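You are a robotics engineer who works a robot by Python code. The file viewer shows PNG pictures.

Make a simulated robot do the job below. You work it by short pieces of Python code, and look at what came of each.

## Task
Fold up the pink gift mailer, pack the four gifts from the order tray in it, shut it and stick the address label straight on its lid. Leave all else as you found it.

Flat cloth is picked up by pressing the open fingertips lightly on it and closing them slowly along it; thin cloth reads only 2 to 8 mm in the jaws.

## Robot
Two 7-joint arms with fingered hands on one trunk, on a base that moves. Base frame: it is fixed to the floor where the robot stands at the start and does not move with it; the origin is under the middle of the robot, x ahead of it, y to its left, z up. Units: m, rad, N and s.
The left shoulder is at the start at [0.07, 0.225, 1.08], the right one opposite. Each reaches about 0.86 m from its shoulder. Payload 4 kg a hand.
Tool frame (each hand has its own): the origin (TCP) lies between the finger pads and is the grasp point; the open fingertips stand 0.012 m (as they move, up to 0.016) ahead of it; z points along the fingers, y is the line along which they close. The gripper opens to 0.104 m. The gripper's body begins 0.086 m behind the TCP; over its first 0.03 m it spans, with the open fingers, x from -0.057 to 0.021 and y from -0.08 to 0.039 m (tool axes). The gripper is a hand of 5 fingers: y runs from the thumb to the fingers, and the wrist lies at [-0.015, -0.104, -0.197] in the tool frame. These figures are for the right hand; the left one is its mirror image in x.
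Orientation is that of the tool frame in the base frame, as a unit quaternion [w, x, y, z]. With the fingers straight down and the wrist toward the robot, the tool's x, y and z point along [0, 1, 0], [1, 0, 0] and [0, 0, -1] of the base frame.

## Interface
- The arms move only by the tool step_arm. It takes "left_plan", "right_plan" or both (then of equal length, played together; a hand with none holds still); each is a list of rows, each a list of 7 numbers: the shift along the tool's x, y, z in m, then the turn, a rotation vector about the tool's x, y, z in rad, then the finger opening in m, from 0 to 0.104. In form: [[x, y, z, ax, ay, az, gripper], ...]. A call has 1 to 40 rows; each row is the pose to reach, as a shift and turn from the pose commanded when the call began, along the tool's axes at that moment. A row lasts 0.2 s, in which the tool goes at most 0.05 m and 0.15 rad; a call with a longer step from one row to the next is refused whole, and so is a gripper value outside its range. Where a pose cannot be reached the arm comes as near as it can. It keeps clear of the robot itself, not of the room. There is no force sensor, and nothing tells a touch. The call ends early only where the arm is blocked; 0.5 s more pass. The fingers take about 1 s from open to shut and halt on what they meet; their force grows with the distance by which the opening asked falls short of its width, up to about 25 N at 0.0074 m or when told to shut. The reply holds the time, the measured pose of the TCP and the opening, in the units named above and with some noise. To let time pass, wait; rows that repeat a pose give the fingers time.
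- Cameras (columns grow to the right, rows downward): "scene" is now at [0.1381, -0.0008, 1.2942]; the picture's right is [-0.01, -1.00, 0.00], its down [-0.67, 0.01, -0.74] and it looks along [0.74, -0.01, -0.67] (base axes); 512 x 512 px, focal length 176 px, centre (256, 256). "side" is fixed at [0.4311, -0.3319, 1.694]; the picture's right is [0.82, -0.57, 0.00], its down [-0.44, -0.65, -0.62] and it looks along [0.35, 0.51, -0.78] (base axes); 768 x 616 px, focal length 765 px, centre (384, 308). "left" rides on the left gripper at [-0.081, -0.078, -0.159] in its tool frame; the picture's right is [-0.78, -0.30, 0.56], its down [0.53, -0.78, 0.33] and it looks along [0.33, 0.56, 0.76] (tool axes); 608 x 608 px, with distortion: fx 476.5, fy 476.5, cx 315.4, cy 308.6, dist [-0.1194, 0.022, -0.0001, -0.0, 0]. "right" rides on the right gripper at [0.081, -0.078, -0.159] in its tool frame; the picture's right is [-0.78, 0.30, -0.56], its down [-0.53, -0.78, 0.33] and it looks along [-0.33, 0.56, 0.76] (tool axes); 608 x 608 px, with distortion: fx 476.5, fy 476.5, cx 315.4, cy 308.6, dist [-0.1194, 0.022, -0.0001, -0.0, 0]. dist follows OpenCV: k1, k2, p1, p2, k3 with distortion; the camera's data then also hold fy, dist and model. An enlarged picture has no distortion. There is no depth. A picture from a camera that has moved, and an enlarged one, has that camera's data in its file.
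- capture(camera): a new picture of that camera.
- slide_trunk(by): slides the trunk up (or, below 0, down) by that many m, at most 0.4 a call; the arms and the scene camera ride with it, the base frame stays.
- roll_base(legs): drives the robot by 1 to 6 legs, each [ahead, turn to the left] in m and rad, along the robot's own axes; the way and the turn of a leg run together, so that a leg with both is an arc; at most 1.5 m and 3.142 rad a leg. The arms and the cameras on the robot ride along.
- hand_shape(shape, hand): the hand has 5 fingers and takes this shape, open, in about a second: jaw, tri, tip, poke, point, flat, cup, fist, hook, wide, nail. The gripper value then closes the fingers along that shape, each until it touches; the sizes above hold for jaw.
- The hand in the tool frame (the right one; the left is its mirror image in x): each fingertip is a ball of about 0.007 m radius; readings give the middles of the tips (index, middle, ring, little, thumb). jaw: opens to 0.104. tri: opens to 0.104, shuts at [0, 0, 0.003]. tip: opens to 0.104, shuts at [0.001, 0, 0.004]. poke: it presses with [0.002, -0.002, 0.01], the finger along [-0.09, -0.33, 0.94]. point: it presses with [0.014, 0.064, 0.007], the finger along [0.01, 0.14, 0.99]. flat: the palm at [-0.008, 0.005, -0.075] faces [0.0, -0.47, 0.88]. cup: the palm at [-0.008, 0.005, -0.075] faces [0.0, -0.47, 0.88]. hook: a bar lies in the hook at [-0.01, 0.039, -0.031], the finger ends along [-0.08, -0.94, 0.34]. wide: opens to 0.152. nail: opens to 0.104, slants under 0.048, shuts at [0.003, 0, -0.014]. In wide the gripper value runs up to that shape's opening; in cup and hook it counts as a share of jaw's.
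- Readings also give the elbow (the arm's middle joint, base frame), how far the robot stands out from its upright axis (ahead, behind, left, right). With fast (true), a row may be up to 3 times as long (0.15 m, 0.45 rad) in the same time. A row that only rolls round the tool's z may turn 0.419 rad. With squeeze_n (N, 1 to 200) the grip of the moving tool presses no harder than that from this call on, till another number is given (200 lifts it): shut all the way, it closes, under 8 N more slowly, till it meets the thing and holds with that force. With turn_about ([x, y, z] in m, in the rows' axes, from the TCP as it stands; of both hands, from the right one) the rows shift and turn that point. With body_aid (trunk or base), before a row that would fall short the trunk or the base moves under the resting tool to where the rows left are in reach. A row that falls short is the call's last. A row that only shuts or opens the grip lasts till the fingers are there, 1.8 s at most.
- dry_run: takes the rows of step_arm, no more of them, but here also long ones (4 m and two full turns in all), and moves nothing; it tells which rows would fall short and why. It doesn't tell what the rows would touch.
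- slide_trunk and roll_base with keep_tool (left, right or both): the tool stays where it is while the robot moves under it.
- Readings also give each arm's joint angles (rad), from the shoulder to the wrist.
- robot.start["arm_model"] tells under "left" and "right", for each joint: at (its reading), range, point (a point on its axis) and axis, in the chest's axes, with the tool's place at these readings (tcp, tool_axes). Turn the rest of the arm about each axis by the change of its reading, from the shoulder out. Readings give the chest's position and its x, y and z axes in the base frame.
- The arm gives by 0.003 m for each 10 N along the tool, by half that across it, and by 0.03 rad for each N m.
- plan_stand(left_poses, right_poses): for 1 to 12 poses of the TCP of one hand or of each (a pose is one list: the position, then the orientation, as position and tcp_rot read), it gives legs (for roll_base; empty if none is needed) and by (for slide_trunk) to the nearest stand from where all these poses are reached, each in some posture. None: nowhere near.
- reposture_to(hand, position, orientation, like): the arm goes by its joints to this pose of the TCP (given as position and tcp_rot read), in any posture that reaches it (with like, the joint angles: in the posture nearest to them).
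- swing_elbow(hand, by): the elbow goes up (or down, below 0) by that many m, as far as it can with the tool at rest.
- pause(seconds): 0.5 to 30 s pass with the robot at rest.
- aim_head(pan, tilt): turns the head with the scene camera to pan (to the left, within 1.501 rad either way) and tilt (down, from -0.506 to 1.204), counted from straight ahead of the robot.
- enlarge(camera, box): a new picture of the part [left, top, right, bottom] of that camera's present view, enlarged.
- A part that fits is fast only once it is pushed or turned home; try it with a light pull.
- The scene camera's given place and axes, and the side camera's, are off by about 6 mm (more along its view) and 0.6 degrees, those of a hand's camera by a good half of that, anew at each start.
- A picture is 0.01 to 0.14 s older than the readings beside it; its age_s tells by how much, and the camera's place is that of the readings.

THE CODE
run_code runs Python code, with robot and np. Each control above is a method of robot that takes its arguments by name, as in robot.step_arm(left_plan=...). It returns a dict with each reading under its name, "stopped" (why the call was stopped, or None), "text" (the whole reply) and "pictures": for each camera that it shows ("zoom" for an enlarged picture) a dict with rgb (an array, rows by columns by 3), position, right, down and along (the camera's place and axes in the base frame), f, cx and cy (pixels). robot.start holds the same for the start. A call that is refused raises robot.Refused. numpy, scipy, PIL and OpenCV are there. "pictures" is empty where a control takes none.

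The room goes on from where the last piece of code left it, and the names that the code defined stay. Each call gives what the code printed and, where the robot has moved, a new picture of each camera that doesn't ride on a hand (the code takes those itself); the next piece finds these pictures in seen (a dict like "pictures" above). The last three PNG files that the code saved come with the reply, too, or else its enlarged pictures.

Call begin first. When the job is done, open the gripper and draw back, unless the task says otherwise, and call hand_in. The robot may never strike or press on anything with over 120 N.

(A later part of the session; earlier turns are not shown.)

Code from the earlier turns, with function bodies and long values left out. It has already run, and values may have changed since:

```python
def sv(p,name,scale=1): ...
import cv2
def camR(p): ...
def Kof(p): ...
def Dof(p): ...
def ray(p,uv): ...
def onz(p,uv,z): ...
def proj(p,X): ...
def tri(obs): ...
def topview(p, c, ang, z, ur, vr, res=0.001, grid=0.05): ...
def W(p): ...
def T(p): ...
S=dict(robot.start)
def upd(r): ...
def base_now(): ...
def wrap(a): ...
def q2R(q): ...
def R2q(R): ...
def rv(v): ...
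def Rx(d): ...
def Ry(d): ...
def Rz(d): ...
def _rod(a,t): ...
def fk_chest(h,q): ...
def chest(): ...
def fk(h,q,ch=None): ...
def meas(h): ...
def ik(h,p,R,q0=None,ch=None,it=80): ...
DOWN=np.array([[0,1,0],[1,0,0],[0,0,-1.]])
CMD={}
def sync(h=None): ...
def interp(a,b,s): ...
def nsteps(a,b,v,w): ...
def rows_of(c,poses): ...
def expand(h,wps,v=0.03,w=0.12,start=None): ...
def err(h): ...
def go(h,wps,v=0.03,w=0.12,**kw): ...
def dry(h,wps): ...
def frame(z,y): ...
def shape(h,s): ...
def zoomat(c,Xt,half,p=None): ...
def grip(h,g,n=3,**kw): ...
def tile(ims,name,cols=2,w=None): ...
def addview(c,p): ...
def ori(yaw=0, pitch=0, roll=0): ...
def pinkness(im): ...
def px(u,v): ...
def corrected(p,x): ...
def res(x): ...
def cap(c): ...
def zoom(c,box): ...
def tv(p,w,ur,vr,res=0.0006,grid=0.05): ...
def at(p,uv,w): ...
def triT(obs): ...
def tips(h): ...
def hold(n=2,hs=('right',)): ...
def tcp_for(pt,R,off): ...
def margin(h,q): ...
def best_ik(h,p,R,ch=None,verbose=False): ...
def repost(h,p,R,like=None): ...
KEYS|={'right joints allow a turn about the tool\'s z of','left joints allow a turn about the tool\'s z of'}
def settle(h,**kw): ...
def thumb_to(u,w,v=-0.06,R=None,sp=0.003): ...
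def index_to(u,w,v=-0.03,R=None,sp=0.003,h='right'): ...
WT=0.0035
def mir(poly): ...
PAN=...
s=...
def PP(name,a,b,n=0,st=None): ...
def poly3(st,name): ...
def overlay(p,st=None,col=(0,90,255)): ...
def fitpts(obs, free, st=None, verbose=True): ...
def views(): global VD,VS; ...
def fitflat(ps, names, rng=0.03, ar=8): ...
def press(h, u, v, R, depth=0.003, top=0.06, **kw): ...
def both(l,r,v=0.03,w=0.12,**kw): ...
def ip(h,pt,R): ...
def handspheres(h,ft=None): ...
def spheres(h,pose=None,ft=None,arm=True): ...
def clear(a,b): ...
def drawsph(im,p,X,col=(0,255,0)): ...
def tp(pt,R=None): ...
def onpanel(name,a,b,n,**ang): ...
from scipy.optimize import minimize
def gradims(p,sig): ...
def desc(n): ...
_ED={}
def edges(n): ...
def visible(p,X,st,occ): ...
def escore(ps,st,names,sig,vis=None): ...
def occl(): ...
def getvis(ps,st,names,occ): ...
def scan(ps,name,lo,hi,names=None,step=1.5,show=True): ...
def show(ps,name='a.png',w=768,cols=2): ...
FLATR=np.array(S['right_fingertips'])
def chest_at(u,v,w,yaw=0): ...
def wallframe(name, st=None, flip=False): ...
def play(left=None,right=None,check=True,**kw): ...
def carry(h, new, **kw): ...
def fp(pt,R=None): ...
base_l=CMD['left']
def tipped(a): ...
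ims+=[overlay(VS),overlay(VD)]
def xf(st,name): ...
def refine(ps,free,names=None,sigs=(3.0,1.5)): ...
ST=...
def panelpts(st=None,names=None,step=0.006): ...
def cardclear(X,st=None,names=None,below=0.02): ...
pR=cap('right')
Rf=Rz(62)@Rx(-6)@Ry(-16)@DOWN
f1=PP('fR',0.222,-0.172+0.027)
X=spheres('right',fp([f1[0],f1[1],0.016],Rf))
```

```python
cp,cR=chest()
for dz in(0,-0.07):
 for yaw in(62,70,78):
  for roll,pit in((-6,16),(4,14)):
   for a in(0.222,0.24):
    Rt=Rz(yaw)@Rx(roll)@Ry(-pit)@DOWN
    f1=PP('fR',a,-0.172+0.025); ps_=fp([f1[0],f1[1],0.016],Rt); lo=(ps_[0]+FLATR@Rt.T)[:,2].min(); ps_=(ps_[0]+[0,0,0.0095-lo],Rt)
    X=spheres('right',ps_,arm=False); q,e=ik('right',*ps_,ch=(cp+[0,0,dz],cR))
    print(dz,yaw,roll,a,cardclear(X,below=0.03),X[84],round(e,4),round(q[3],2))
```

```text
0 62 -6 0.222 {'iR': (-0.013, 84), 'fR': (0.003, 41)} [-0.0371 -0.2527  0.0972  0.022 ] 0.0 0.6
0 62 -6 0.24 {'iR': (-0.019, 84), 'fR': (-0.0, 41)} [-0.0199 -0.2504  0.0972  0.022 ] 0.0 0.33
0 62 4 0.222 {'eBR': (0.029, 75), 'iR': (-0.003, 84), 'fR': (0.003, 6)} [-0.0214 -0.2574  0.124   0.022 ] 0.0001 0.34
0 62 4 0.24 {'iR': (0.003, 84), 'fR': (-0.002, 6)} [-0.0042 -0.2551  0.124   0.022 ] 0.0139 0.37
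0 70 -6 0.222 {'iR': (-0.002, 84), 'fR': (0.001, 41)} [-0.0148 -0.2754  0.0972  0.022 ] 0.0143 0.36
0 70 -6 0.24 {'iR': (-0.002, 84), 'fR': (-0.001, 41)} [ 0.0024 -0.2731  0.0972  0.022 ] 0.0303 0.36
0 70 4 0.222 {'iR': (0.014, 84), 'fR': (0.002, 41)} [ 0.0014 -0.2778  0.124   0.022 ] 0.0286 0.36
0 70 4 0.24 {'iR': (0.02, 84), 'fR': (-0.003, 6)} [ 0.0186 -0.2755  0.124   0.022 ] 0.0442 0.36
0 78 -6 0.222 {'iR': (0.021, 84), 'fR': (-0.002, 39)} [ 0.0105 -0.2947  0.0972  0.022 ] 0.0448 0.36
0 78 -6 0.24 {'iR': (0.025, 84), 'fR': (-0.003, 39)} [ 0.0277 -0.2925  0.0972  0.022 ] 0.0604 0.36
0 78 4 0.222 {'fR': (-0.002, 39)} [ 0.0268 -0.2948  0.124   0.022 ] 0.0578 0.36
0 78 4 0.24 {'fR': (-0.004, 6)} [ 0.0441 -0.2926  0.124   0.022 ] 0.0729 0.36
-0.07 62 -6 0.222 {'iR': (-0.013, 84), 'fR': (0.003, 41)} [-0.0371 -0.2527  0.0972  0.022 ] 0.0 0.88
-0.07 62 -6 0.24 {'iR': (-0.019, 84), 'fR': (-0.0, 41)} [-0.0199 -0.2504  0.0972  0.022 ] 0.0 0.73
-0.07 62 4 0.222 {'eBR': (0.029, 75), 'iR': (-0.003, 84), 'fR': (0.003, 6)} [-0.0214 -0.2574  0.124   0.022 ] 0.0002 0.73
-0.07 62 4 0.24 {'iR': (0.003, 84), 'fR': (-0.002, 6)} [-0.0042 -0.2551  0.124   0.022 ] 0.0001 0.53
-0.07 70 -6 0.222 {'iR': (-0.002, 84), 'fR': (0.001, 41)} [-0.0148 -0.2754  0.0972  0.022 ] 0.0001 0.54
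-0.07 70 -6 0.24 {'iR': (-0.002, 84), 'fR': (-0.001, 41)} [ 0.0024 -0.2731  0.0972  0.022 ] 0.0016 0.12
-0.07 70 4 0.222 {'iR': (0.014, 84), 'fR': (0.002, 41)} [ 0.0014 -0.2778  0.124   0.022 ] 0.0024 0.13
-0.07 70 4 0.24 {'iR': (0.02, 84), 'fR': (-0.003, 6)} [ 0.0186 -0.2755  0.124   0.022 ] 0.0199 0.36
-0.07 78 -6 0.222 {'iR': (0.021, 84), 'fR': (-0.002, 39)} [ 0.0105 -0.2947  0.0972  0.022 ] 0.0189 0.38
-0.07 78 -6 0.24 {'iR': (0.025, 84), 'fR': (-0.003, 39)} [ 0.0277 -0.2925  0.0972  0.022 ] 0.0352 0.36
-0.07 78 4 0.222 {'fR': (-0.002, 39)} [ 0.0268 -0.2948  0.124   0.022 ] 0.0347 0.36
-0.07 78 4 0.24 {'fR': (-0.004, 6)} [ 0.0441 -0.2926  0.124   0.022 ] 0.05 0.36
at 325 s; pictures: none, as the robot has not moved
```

```python
cl=dict(CMD)
upd(robot.roll_base(legs=[[0.015,0.2]],keep_tool='both')); upd(robot.slide_trunk(by=-0.04,keep_tool='both')); sync(); print(base_now(),chest()[0],CMD['left'][0]-cl['left'][0],CMD['right'][0]-cl['right'][0])
upd(robot.aim_head(pan=-0.4,tilt=0.85))
views(); pR=cap('right'); refine([VS,VD,pR],['u','v','w','yaw','pitch','roll','F','B','lid'],sigs=(5.0,3.0,1.5))
Rf=Rz(74)@Rx(2)@Ry(-15)@DOWN
f1=PP('fR',0.222,-0.172+0.025); lo=(fp([f1[0],f1[1],0.016])[0]+FLATR@Rf.T)[:,2].min(); wi=0.016+0.009-lo
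X=spheres('right',fp([f1[0],f1[1],wi],Rf)); print(f1,wi,cardclear(X,below=0.03))
print(dry('right',[fp([f1[0]-0.005,f1[1]-0.06,wi+0.002]),fp([f1[0],f1[1],wi])])[:200])
print(dry('left',[base_l])[:200])
```

```text
(np.float64(-0.635030210905618), np.float64(-0.008085248120270914), np.float64(0.40239433326138924)) [-0.6293 -0.0068  0.3942] [ 0.0029 -0.0026 -0.0021] [-0.0006 -0.0081 -0.0023]
{'u': -0.0917, 'v': 0.0132, 'w': 0.1134, 'yaw': 7.7, 'pitch': 20.1, 'roll': -0.5, 'F': 47.7, 'B': 0.8, 'lid': 3.8}
[ 0.137  -0.1041  0.0481] 0.019287281069828216 {'iR': (0.017, 84), 'fR': (0.002, 39)}
right hand would fall short: row 1, 2 (row 1: the arm is stretched; short by 0.007 m and 0.087 rad; the last pose is in reach with the trunk moved by -0.05 m; with body_aid the robot looks for a place
every row is in reach
left fingertips at the last pose, as now bent (base frame): [[0.561, -0.062, 0.864], [0.553, -0.047, 0.865], [0.543, -0.034, 0.867], [0.531, -0.023, 0.877], [0.548, -0.062, 0.86]
at 329 s; pictures: scene, side, 471_zoom.png, 473_zoom.png
```

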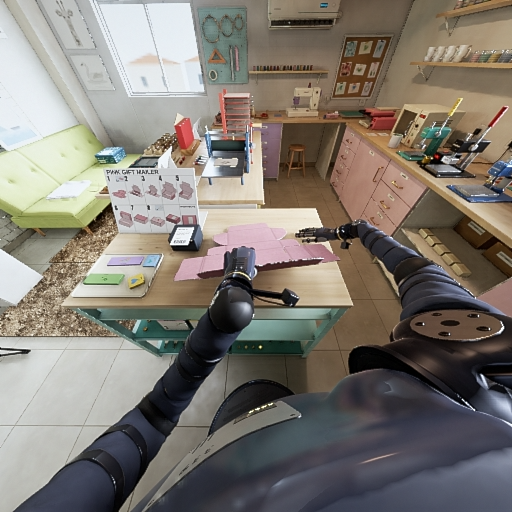

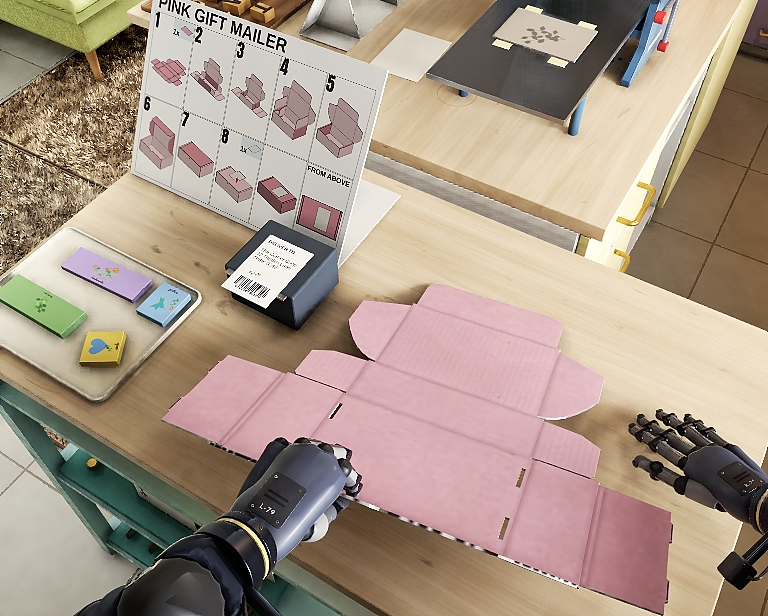

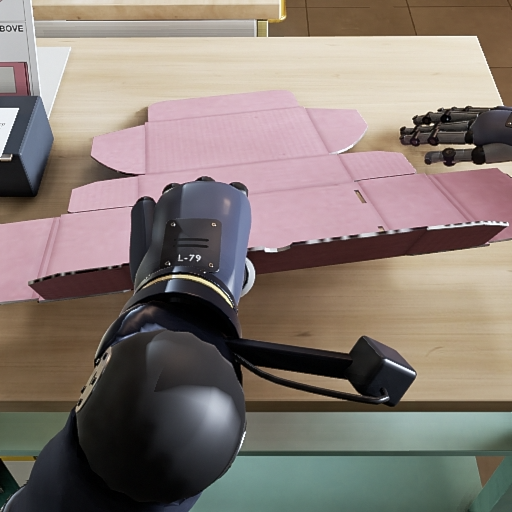

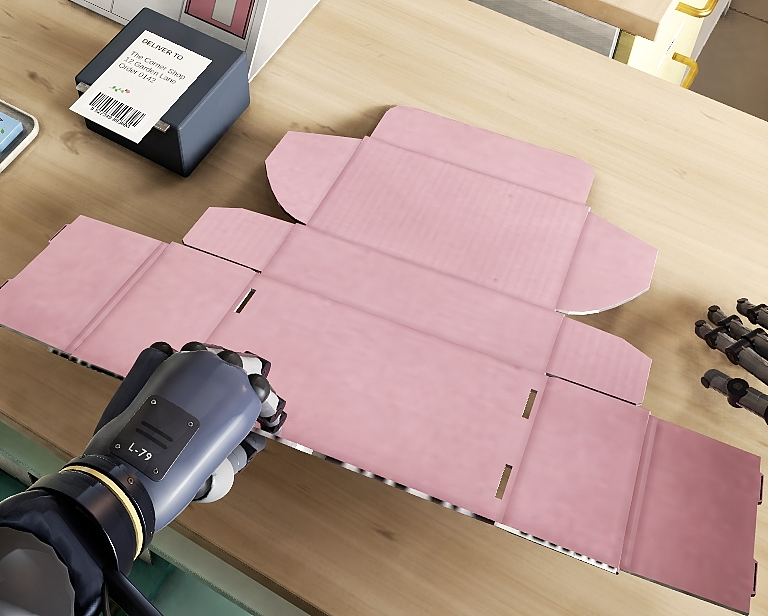

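```python
r=upd(robot.slide_trunk(by=-0.06,keep_tool='both')); sync(); print(chest()[0],CMD['left'][0],CMD['right'][0],T(S['right_elbow']),T(S['left_elbow']))
go('right',[fp([f1[0]-0.005,f1[1]-0.062,wi+0.003])],v=0.015,w=0.06); settle('right')
print(tips('right'))
go('right',[fp([f1[0],f1[1],wi])],v=0.01)
views(); pR=cap('right'); show([VS,VD,pR])
print(dry('left',[base_l])[:200])
```

```text
[-0.6291 -0.0077  0.3906] [-0.1862  0.0384  0.194 ] [ 0.1037 -0.2633 -0.0258] [-0.2551 -0.379   0.2362] [-0.5036  0.2274  0.0952]
right hand would fall short: row 4, 5 (row 4: the arm is stretched; short by 0.004 m and 0.052 rad; the last pose is in reach with the trunk moved by -0.1 m; with body_aid the robot looks for a place from which the rows are in reach)
Traceback (most recent call last):
  File "code49", line 3, in <module>
    go('right',[fp([f1[0]-0.005,f1[1]-0.062,wi+0.003])],v=0.015,w=0.06); settle('right')
    ~~^^^^^^^^^^^^^^^^^^^^^^^^^^^^^^^^^^^^^^^^^^^^^^^^^^^^^^^^^^^^^^^^^
  File "code10", line 91, in go
    def go(h,wps,v=0.03,w=0.12,**kw): return play(**{h:expand(h,wps,v,w)},**kw)
                                             ~~~~^^^^^^^^^^^^^^^^^^^^^^^^^^^^^^
  File "code39", line 13, in play
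    print(t.split('\n')[0]); raise RuntimeError('dry run falls short; nothing moved')
                             ^^^^^^^^^^^^^^^^^^^^^^^^^^^^^^^^^^^^^^^^^^^^^^^^^^^^^^^^
RuntimeError: dry run falls short; nothing moved
at 329 s; pictures: scene, side
```

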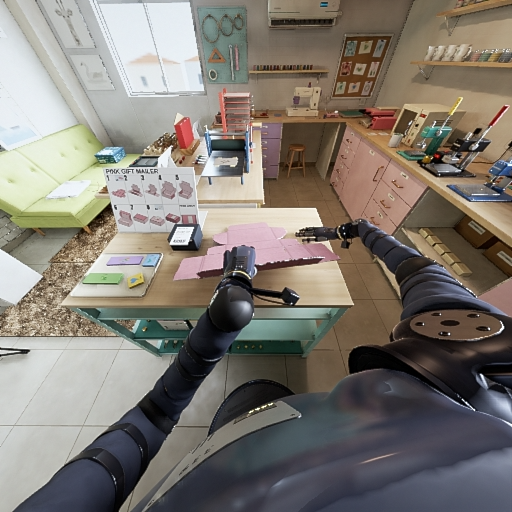

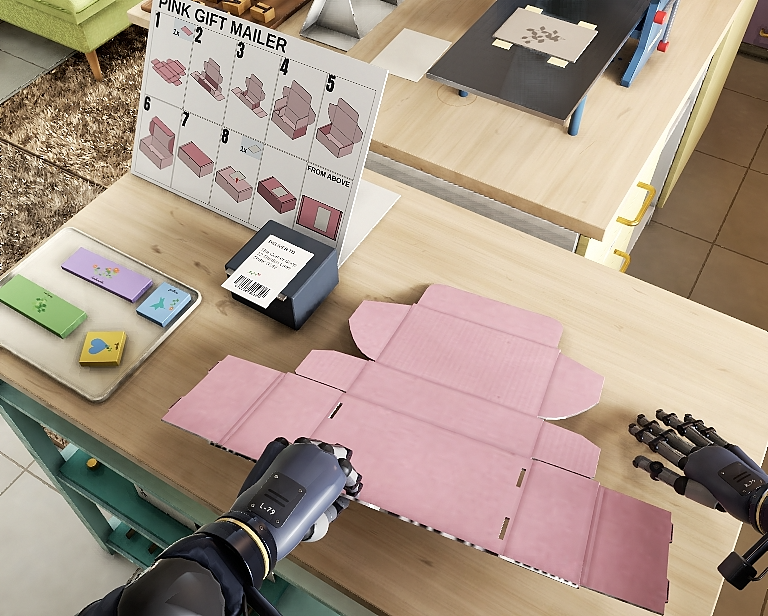

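```python
print(r['text']); print(tips('right'))
```

```text
clock: 329.4
left_position: [0.5814, -0.0479, 1.014]
left_tcp_rot: [0.135, 0.533, 0.811, 0.199]
left_finger_gap: 0.0
left_shape: jaw
left_fingertips: [[-0.0064, 0.0048, 0.005], [0.0106, 0.0039, 0.004], [0.0272, 0.0018, -0.0006], [0.0422, 0.0005, -0.0129], [-0.0001, -0.0083, 0.0028]]
left_joint angles: [0.41, -0.124, -1.03, 2.162, -0.365, -1.543, 0.559]
left_elbow: [0.2142, -0.0075, 0.9152]
left hand out of reach, approached as far as the arm can: row 1
right_position: [0.9704, -0.2022, 0.7942]
right_tcp_rot: [0.007, 0.067, 0.992, 0.103]
right_finger_gap: 0.0
right_shape: flat
right_fingertips: [[0.0118, 0.0962, -0.0235], [-0.0116, 0.1034, -0.0149], [-0.0324, 0.0963, -0.024], [-0.0556, 0.0764, -0.0358], [0.0412, 0.0566, -0.0475]]
right_joint angles: [0.613, 0.962, -0.607, 0.771, 2.035, -0.955, -1.396]
right_elbow: [0.6918, -0.4563, 1.0562]
trunk travel left (down, up): [-0.706, 0.234]
robot x, y, heading: [0.1923, -0.2763, 0.83]
stands out: [0.679, 0.27, 0.308, 0.68]
chest position: [0.1975, -0.2735, 1.2106]
chest axes: [[0.6741, 0.7386, -0.0002], [-0.7386, 0.6741, 0.0004], [0.0004, -0.0001, 1.0]]
head pan, tilt: [-0.401, 0.848]
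[[ 0.1414 -0.1815  0.017 ]
 [ 0.1659 -0.1865  0.01  ]
 [ 0.1788 -0.2051  0.0175]
 [ 0.1867 -0.236   0.0249]
 [ 0.0932 -0.2028  0.0323]]
at 329 s; pictures: none, as the robot has not moved
```

```python
r=upd(robot.swing_elbow(hand='left',by=0.12)); print(S['left_joint angles'],T(S['left_elbow']),meas('left')[0])
r=upd(robot.slide_trunk(by=-0.07,keep_tool='both')); sync(); print([l for l in r['text'].split('\n') if l.split(':')[0] not in KEYS]); print(chest()[0],CMD['left'][0],CMD['right'][0],S['left_joint angles'])
print(dry('right',[fp([f1[0]-0.005,f1[1]-0.06,wi+0.002]),fp([f1[0],f1[1],wi])])[:200])
print(dry('left',[base_l])[:200])
```

```text
[1.009, 0.098, -1.419, 2.164, -0.01, -1.676, 1.22] [-0.3984  0.3504  0.2169] [-0.1861  0.0389  0.1934]
[]
[-0.6284 -0.0068  0.3229] [-0.186   0.0383  0.1935] [ 0.1037 -0.2649 -0.0248] [1.112, 0.03, -1.276, 2.189, 0.136, -1.792, 1.15]
every row is in reach
right fingertips at the last pose, as now bent (base frame): [[0.933, -0.04, 0.841], [0.954, -0.028, 0.833], [0.977, -0.032, 0.839], [1.003, -0.052, 0.845], [0.911, -0.088, 0.853
every row is in reach
left fingertips at the last pose, as now bent (base frame): [[0.56, -0.061, 0.865], [0.552, -0.047, 0.865], [0.543, -0.034, 0.868], [0.531, -0.023, 0.878], [0.547, -0.061, 0.86]]
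at 333 s; pictures: scene, side
```

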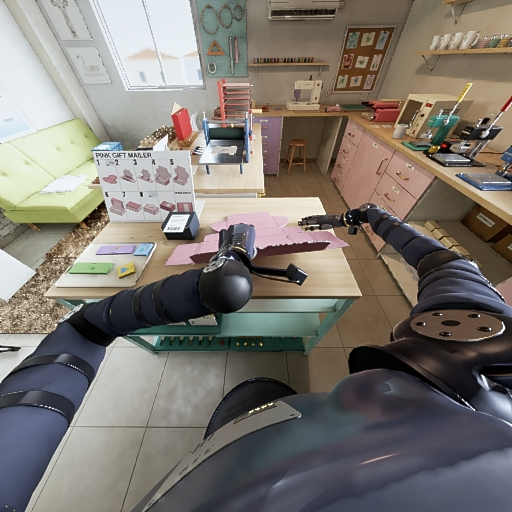

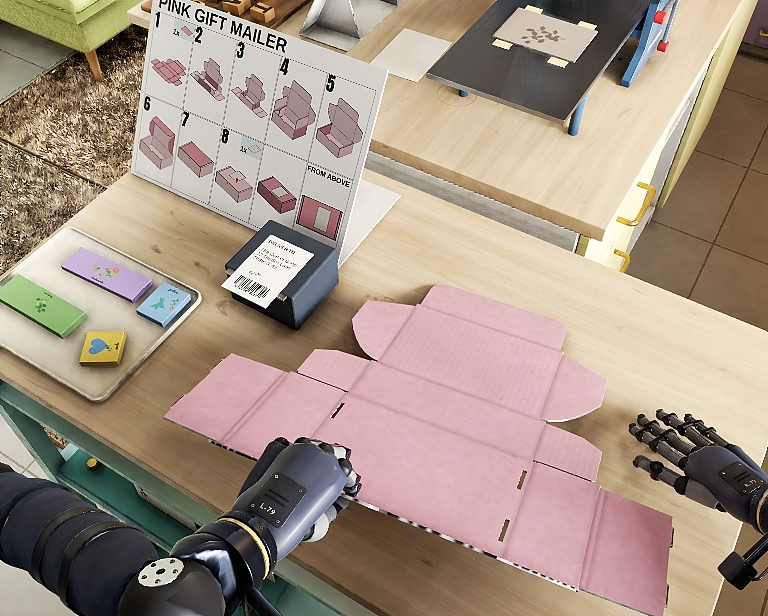

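```python
views(); refine([VS,VD],['u','v','w','yaw','pitch','roll','F','B','lid'],sigs=(4.0,1.5))
FLATR=np.array(S['right_fingertips'])
f1=PP('fR',0.222,-0.172+0.027); lo=(fp([f1[0],f1[1],0.016])[0]+FLATR@Rf.T)[:,2].min(); wi=0.016+0.0095-lo; print(f1,wi)
go('right',[fp([f1[0]-0.005,f1[1]-0.064,wi+0.003])],v=0.015,w=0.06); settle('right')
go('right',[fp([f1[0],f1[1],wi])],v=0.01); print(tips('right'))
views(); ims=[overlay(VS),overlay(VD)]
go('left',[(base_l[0]+[0.012,0,0.09],None),(base_l[0]+[0.003,0,0.003],None)],v=0.012)
ST.update(u=-0.104,w=0.0,pitch=0,roll=0,B=8,lid=0)
views(); ims+=[overlay(VS),overlay(VD)]; tile(ims,'a.png',w=768); sv(cap('right'),'b.png')
```

```text
{'u': -0.0919, 'v': 0.0107, 'w': 0.114, 'yaw': 7.3, 'pitch': 20.2, 'roll': -0.1, 'F': 49.6, 'B': 0.9, 'lid': 3.7}
[ 0.1352 -0.1065  0.0473] 0.01675618801941632
right at [ 0.1171 -0.2543 -0.0281] err [0.001  0.0024 0.0001] [ 0.0012 -0.0087 -0.0015] gap 0.0
right at [ 0.1168 -0.2566 -0.0296] err [ 0.0007  0.0001 -0.0014] [-0.0002  0.0045  0.0002] gap 0.0
right at [ 0.1211 -0.1953 -0.0315] err [ 0.0001 -0.0026 -0.0003] [-0.0002  0.0045  0.0002] gap 0.0
[[ 0.1355 -0.109   0.0164]
 [ 0.1591 -0.1085  0.0078]
 [ 0.178  -0.1212  0.0152]
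 [ 0.1944 -0.1491  0.0205]
 [ 0.0955 -0.1438  0.0305]]
left at [-0.2142  0.0398  0.0522] err [-0.0001 -0.0011  0.0032] [-0.0016 -0.0056  0.0014] gap 0.0
at 340 s; pictures: scene, side, a.png, b.png
```

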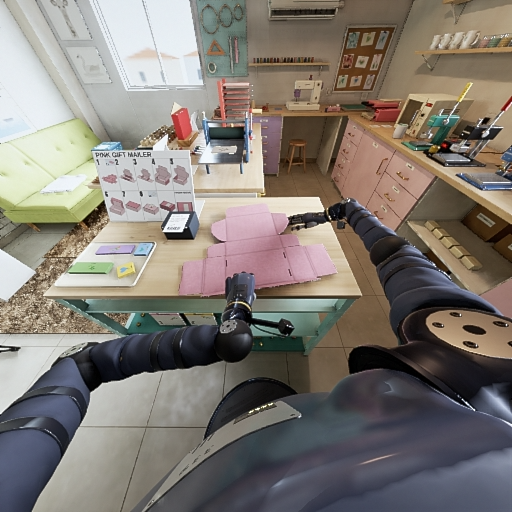

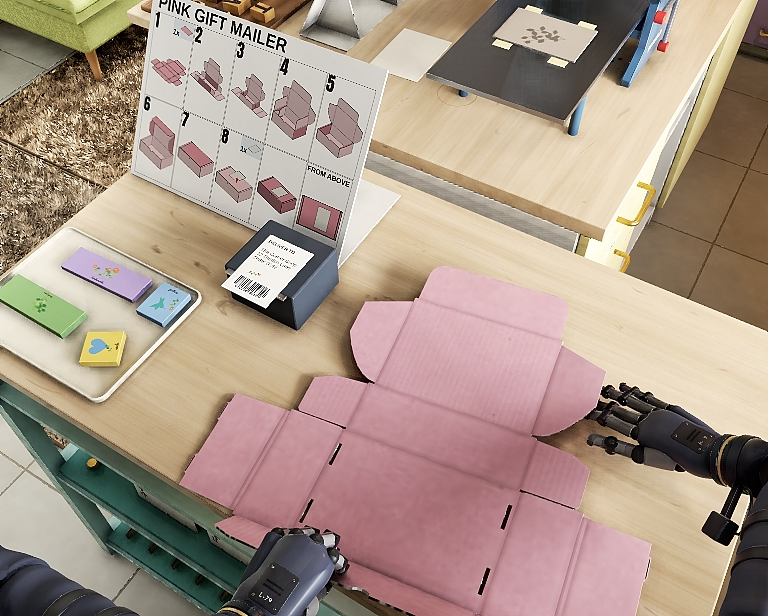

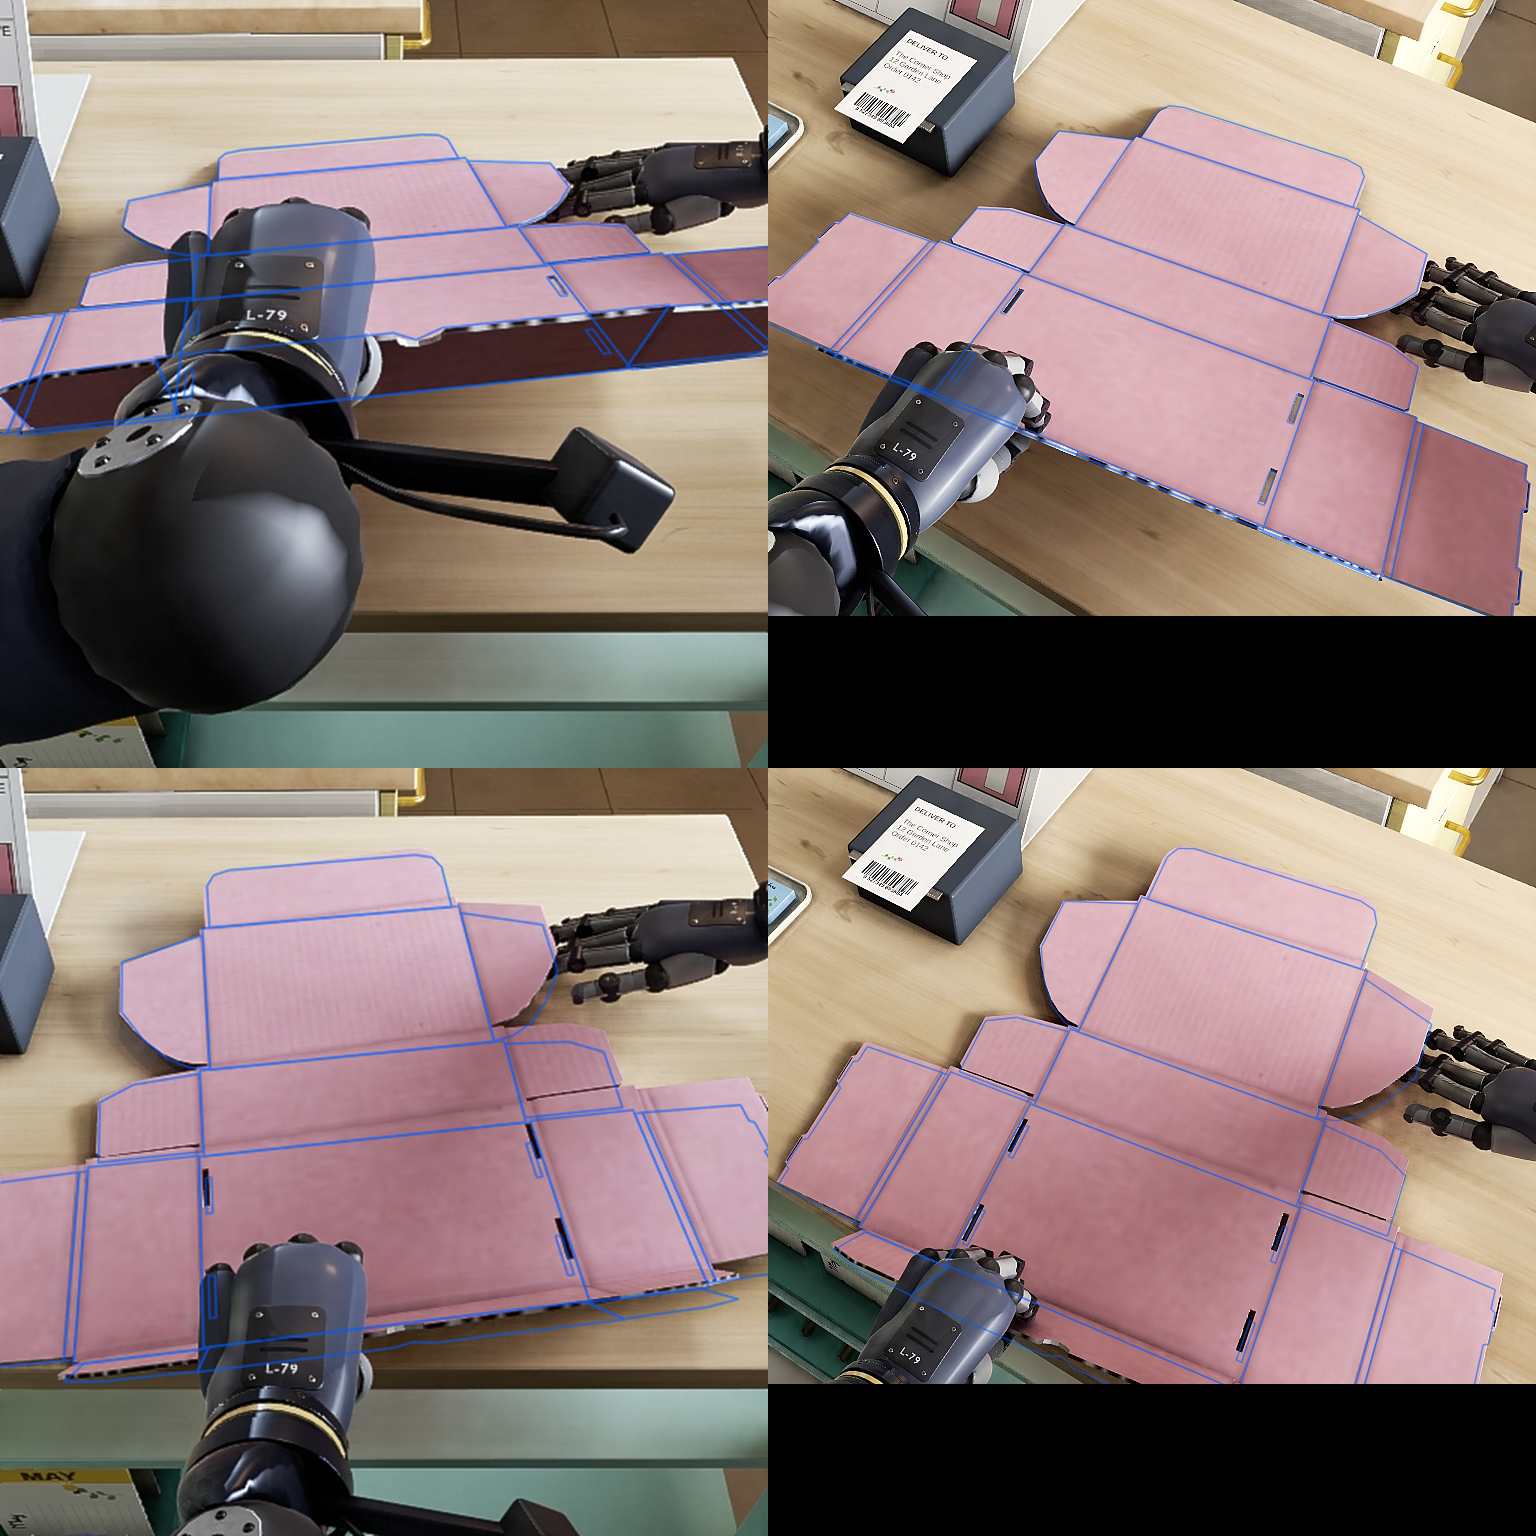

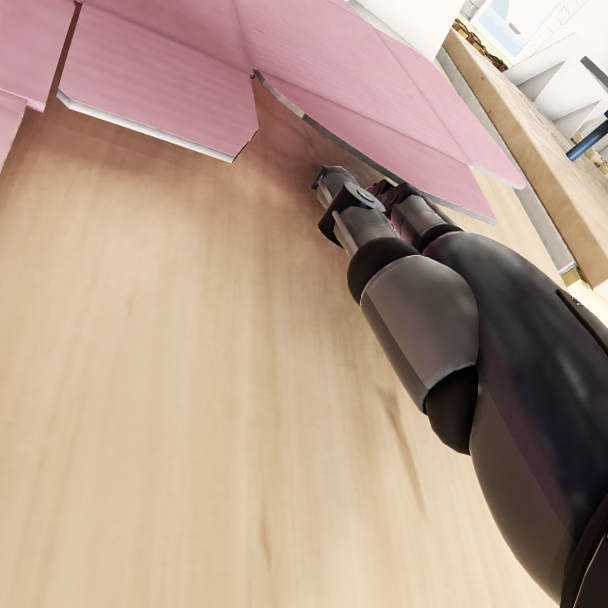

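```python
grip('left',0.045,n=3)
Rwall=wallframe('F')
go('left',[(CMD['left'][0]-Rwall[:,2]*0.045,None),(CMD['left'][0]+[-0.01,0,0.09],None)],v=0.02,quiet=True)
ST.update(u=-0.103,w=0.008,pitch=-5,roll=-1.5,B=2,lid=0,F=52)
views(); refine([VS,VD],['u','v','w','yaw','pitch','roll','F','B','lid','fR'],sigs=(6.0,3.0,1.5)); show([VS,VD])
```

```text
{'u': -0.1013, 'v': 0.0274, 'w': -0.0118, 'yaw': 11.7, 'pitch': -13.3, 'roll': -0.9, 'F': 69.0, 'B': -14.2, 'lid': 33.1, 'fR': -5.0}
at 344 s; pictures: scene, side, a.png
```

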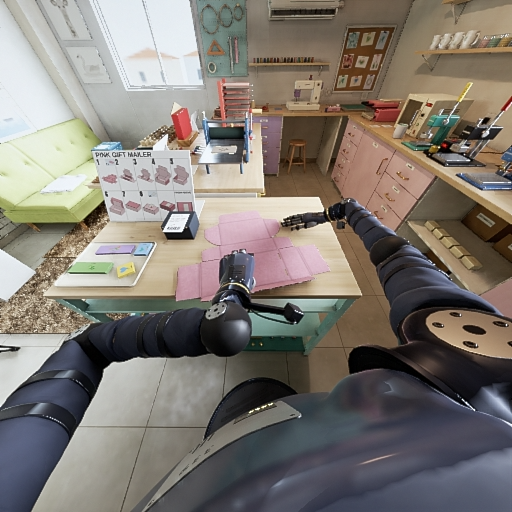

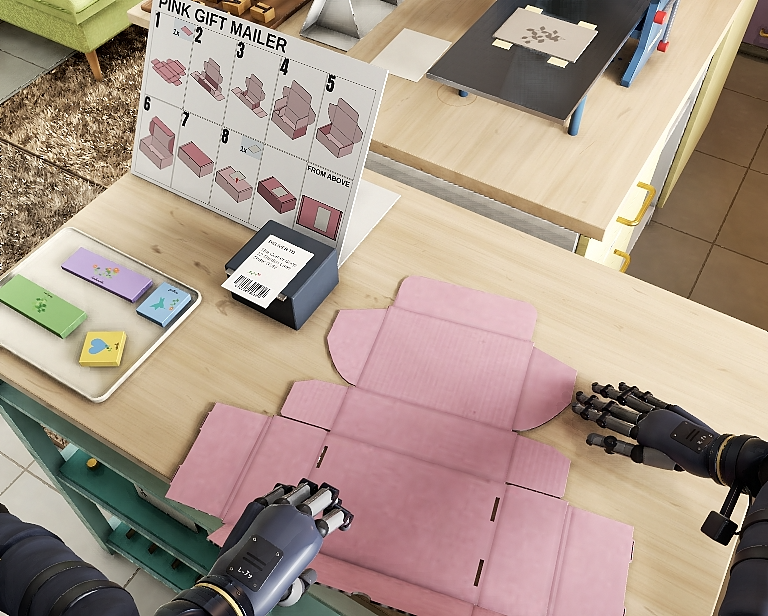

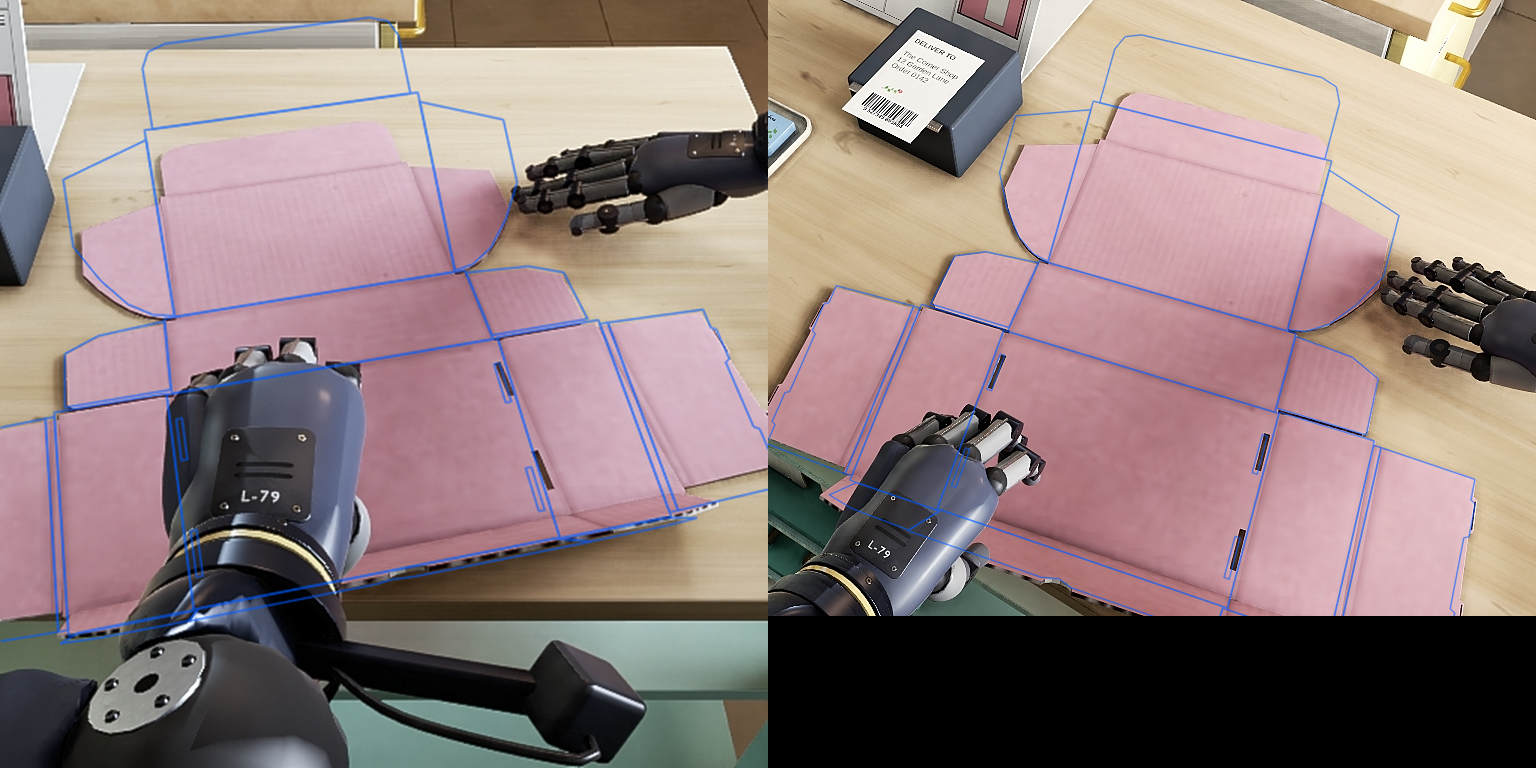

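```python
ST.update(u=-0.112,v=0.027,yaw=11.7,w=0,pitch=0,roll=0,B=0,lid=0,fR=0,F=52)
fitflat([VS,VD],['B','lid','tuck','fL','fR','eBL','eBR','SR','iR','iL'],rng=0.015,ar=4)
scan([VS,VD],'F',35,70,['F','eFL','eFR']); refine([VS,VD],['u','v','yaw','F'])
go('right',[(CMD['right'][0]+[-0.01,-0.04,0.03],None),(CMD['right'][0]+[-0.06,-0.06,0.12],None)],quiet=True)
shape('right','jaw'); grip('right',0.04); JAW40=np.array(S['right_fingertips']); print(JAW40)
Rw=ori(ST['yaw'],28); pw=PP('F',-0.129,0.035,-0.0015); Rwall=wallframe('F')
go('left',[(pw-Rwall[:,2]*0.05+[0,0,0.03],Rw,0.05)],v=0.03,quiet=True); go('left',[(pw-Rwall[:,2]*0.04,Rw)],quiet=True); settle('left')
go('left',[(pw,Rw)],v=0.012)
grip('left',0.0,n=4,squeeze_n=20); base_l=CMD['left']
go('left',[(base_l[0]+[0.006,0,0.06],None),(base_l[0]+[0.03,0.0,0.16],None)],v=0.012)
ST.update(pitch=21,w=0.12,u=ST['u']+0.015)
views(); pR=cap('right'); refine([VS,VD],['u','v','w','yaw','pitch','roll'],sigs=(8.0,5.0,3.0));refine([VS,VD],['u','v','w','yaw','pitch','roll','F','B','lid']); show([VS,VD,pR])
```

```text
pose -0.1002 0.026 12.22 score 1.23
F 47.0 score 141.6 median 89.0
{'u': -0.0991, 'v': 0.0263, 'yaw': 12.3, 'F': 45.5}
[[ 0.0064  0.0269  0.0042]
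 [-0.0119  0.0267  0.0032]
 [-0.0277  0.0275  0.0007]
 [-0.0433  0.03   -0.0119]
 [ 0.     -0.0281  0.0029]]
left at [-0.2456  0.029   0.0701] err [-0.     -0.0013  0.0014] [ 0.001  -0.0006  0.0019] gap 0.0495
left at [-0.2178  0.034   0.0394] err [ 0.0004 -0.0022 -0.0008] [0.0013 0.0021 0.0021] gap 0.0495
left at [-0.187   0.0342  0.1994] err [ 0.0011 -0.002  -0.0008] [-0.0007  0.0023 -0.0011] gap 0.0
{'u': -0.0894, 'v': 0.0282, 'w': 0.1184, 'yaw': 16.4, 'pitch': 19.1, 'roll': 0.3}
{'u': -0.0895, 'v': 0.0278, 'w': 0.1186, 'yaw': 16.3, 'pitch': 19.9, 'roll': 0.1, 'F': 46.6, 'B': -0.7, 'lid': 3.2}
at 359 s; pictures: scene, side, a.png
```

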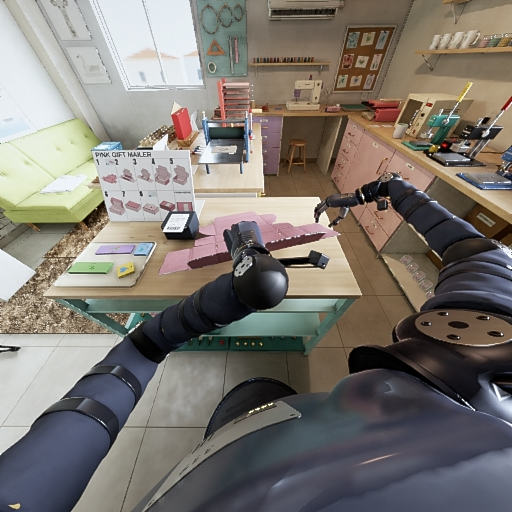

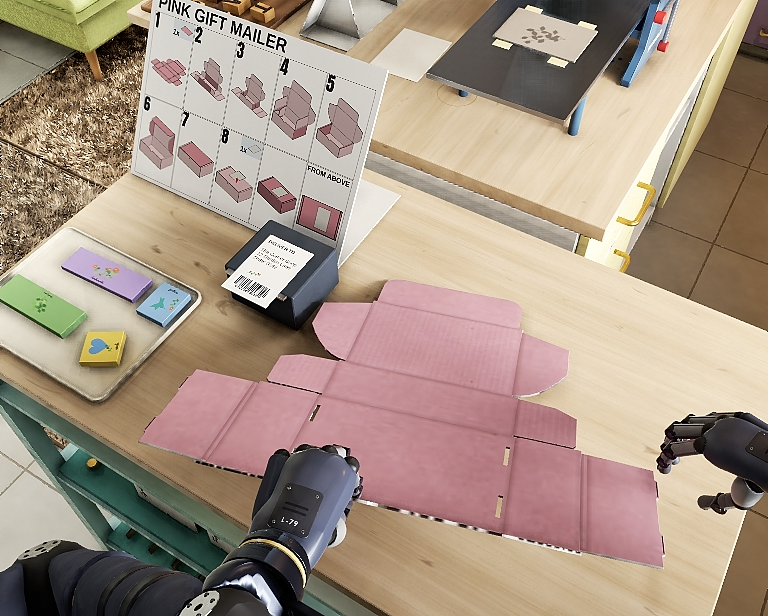

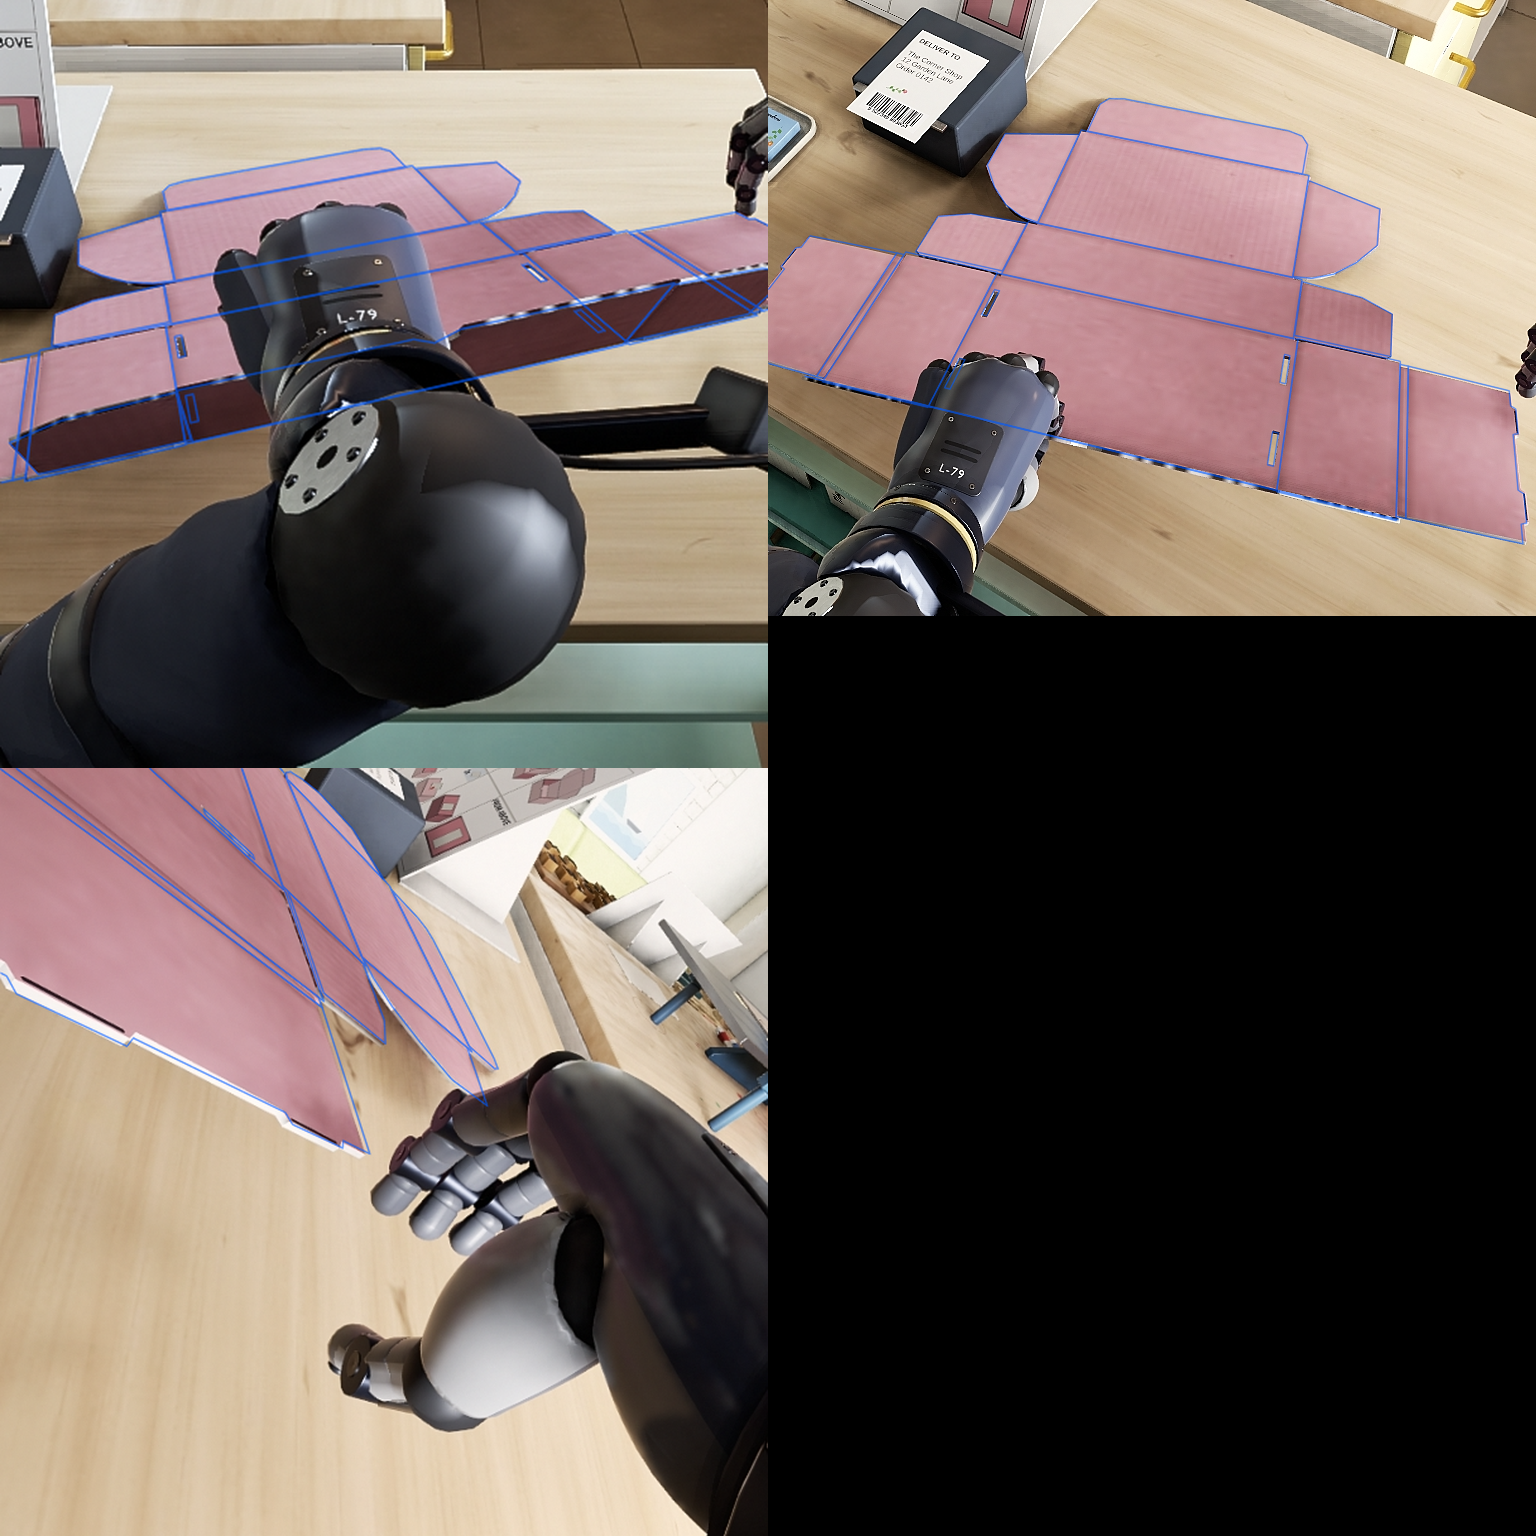

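```python
go('right',[(CMD['right'][0]+[0,-0.06,0.03],None),([-0.02,-0.52,0.25],None)],v=0.03)
s=dict(ST); s.update(u=-0.085,v=-0.155,yaw=-15)
print([ (n,np.round(clear(np.c_[Pn,np.full(len(Pn),0.002)],spheres('right')),3)) for n,Pn in panelpts(s,['iR','fR','tuck'],0.02)])
carry('left',dict(u=-0.088,v=0.0,yaw=2),v=0.01,w=0.035)
views(); refine([VS,VD],['u','v','w','yaw','pitch','roll'],sigs=(8.0,5.0,2.0)); ims=[overlay(VS),overlay(VD)]
carry('left',dict(u=-0.085,v=-0.155,yaw=-15),v=0.012,w=0.035)
views(); refine([VS,VD],['u','v','w','yaw','pitch','roll'],sigs=(8.0,5.0,2.0)); ims+=[overlay(VS),overlay(VD)]; tile(ims,'a.png',w=768)
```

```text
right hand would fall short: row 11, 12 (row 11: joint 6 at its end (1 is at the shoulder); short by 0.006 m and 0.0 rad; no clear posture reaches the last pose from here; it does with the tool turned by [0.07, -0.506, -0.14] rad about the base axes; with body_aid the robot looks for a place from which the rows are in reach)
Traceback (most recent call last):
  File "code55", line 2, in <module>
    go('right',[(CMD['right'][0]+[0,-0.06,0.03],None),([-0.02,-0.52,0.25],None)],v=0.03)
    ~~^^^^^^^^^^^^^^^^^^^^^^^^^^^^^^^^^^^^^^^^^^^^^^^^^^^^^^^^^^^^^^^^^^^^^^^^^^^^^^^^^^
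  File "code10", line 91, in go
    def go(h,wps,v=0.03,w=0.12,**kw): return play(**{h:expand(h,wps,v,w)},**kw)
                                             ~~~~^^^^^^^^^^^^^^^^^^^^^^^^^^^^^^
  File "code39", line 13, in play
    print(t.split('\n')[0]); raise RuntimeError('dry run falls short; nothing moved')
                             ^^^^^^^^^^^^^^^^^^^^^^^^^^^^^^^^^^^^^^^^^^^^^^^^^^^^^^^^
RuntimeError: dry run falls short; nothing moved
at 359 s; pictures: scene, side
```

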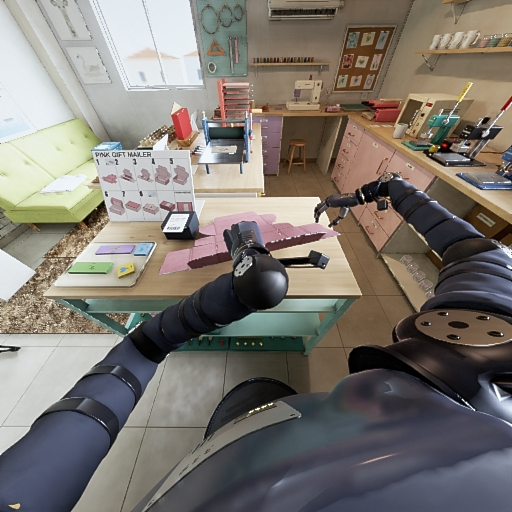

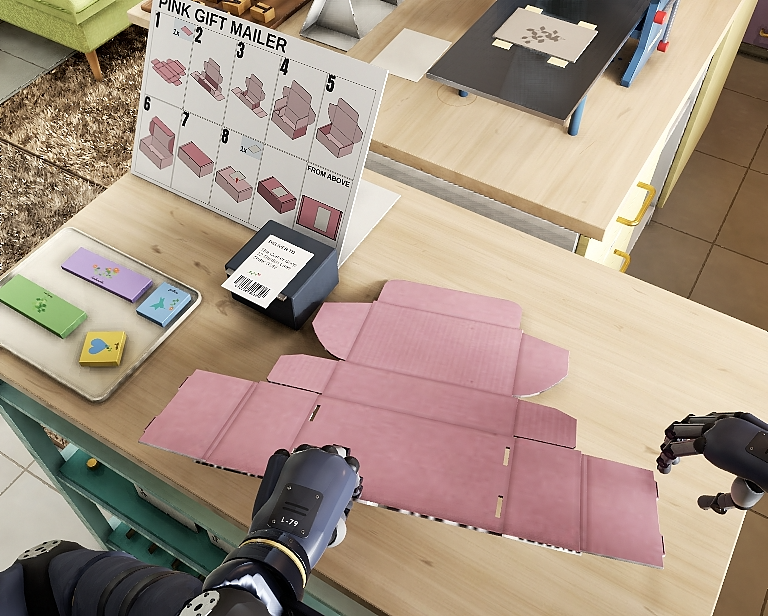

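```python
go('right',[(CMD['right'][0]+[0,-0.06,0.03],None),([-0.02,-0.5,0.24],ori(35,45))],v=0.03)
s=dict(ST); s.update(u=-0.085,v=-0.155,yaw=-15)
print([ (n,np.round(clear(np.c_[Pn,np.full(len(Pn),0.002)],spheres('right')),3)) for n,Pn in panelpts(s,['iR','fR','tuck','eFR'],0.02)])
carry('left',dict(u=-0.088,v=0.0,yaw=2),v=0.01,w=0.035)
views(); refine([VS,VD],['u','v','w','yaw','pitch','roll'],sigs=(8.0,5.0,2.0)); show([VS,VD])
```

```text
right at [-0.0186 -0.5016  0.2422] err [ 0.0014 -0.0016  0.0022] [-0.0005 -0.0004 -0.0004] gap 0.04
[('iR', np.float64(0.148)), ('fR', np.float64(0.233)), ('tuck', np.float64(0.32)), ('eFR', np.float64(0.222))]
left at [-0.1817  0.0324  0.2004] err [-0.0002 -0.0001  0.0002] [0.0024 0.0003 0.0039] gap 0.0
{'u': -0.0875, 'v': 0.0098, 'w': 0.121, 'yaw': 5.5, 'pitch': 19.8, 'roll': 0.7}
at 365 s; pictures: scene, side, a.png
```

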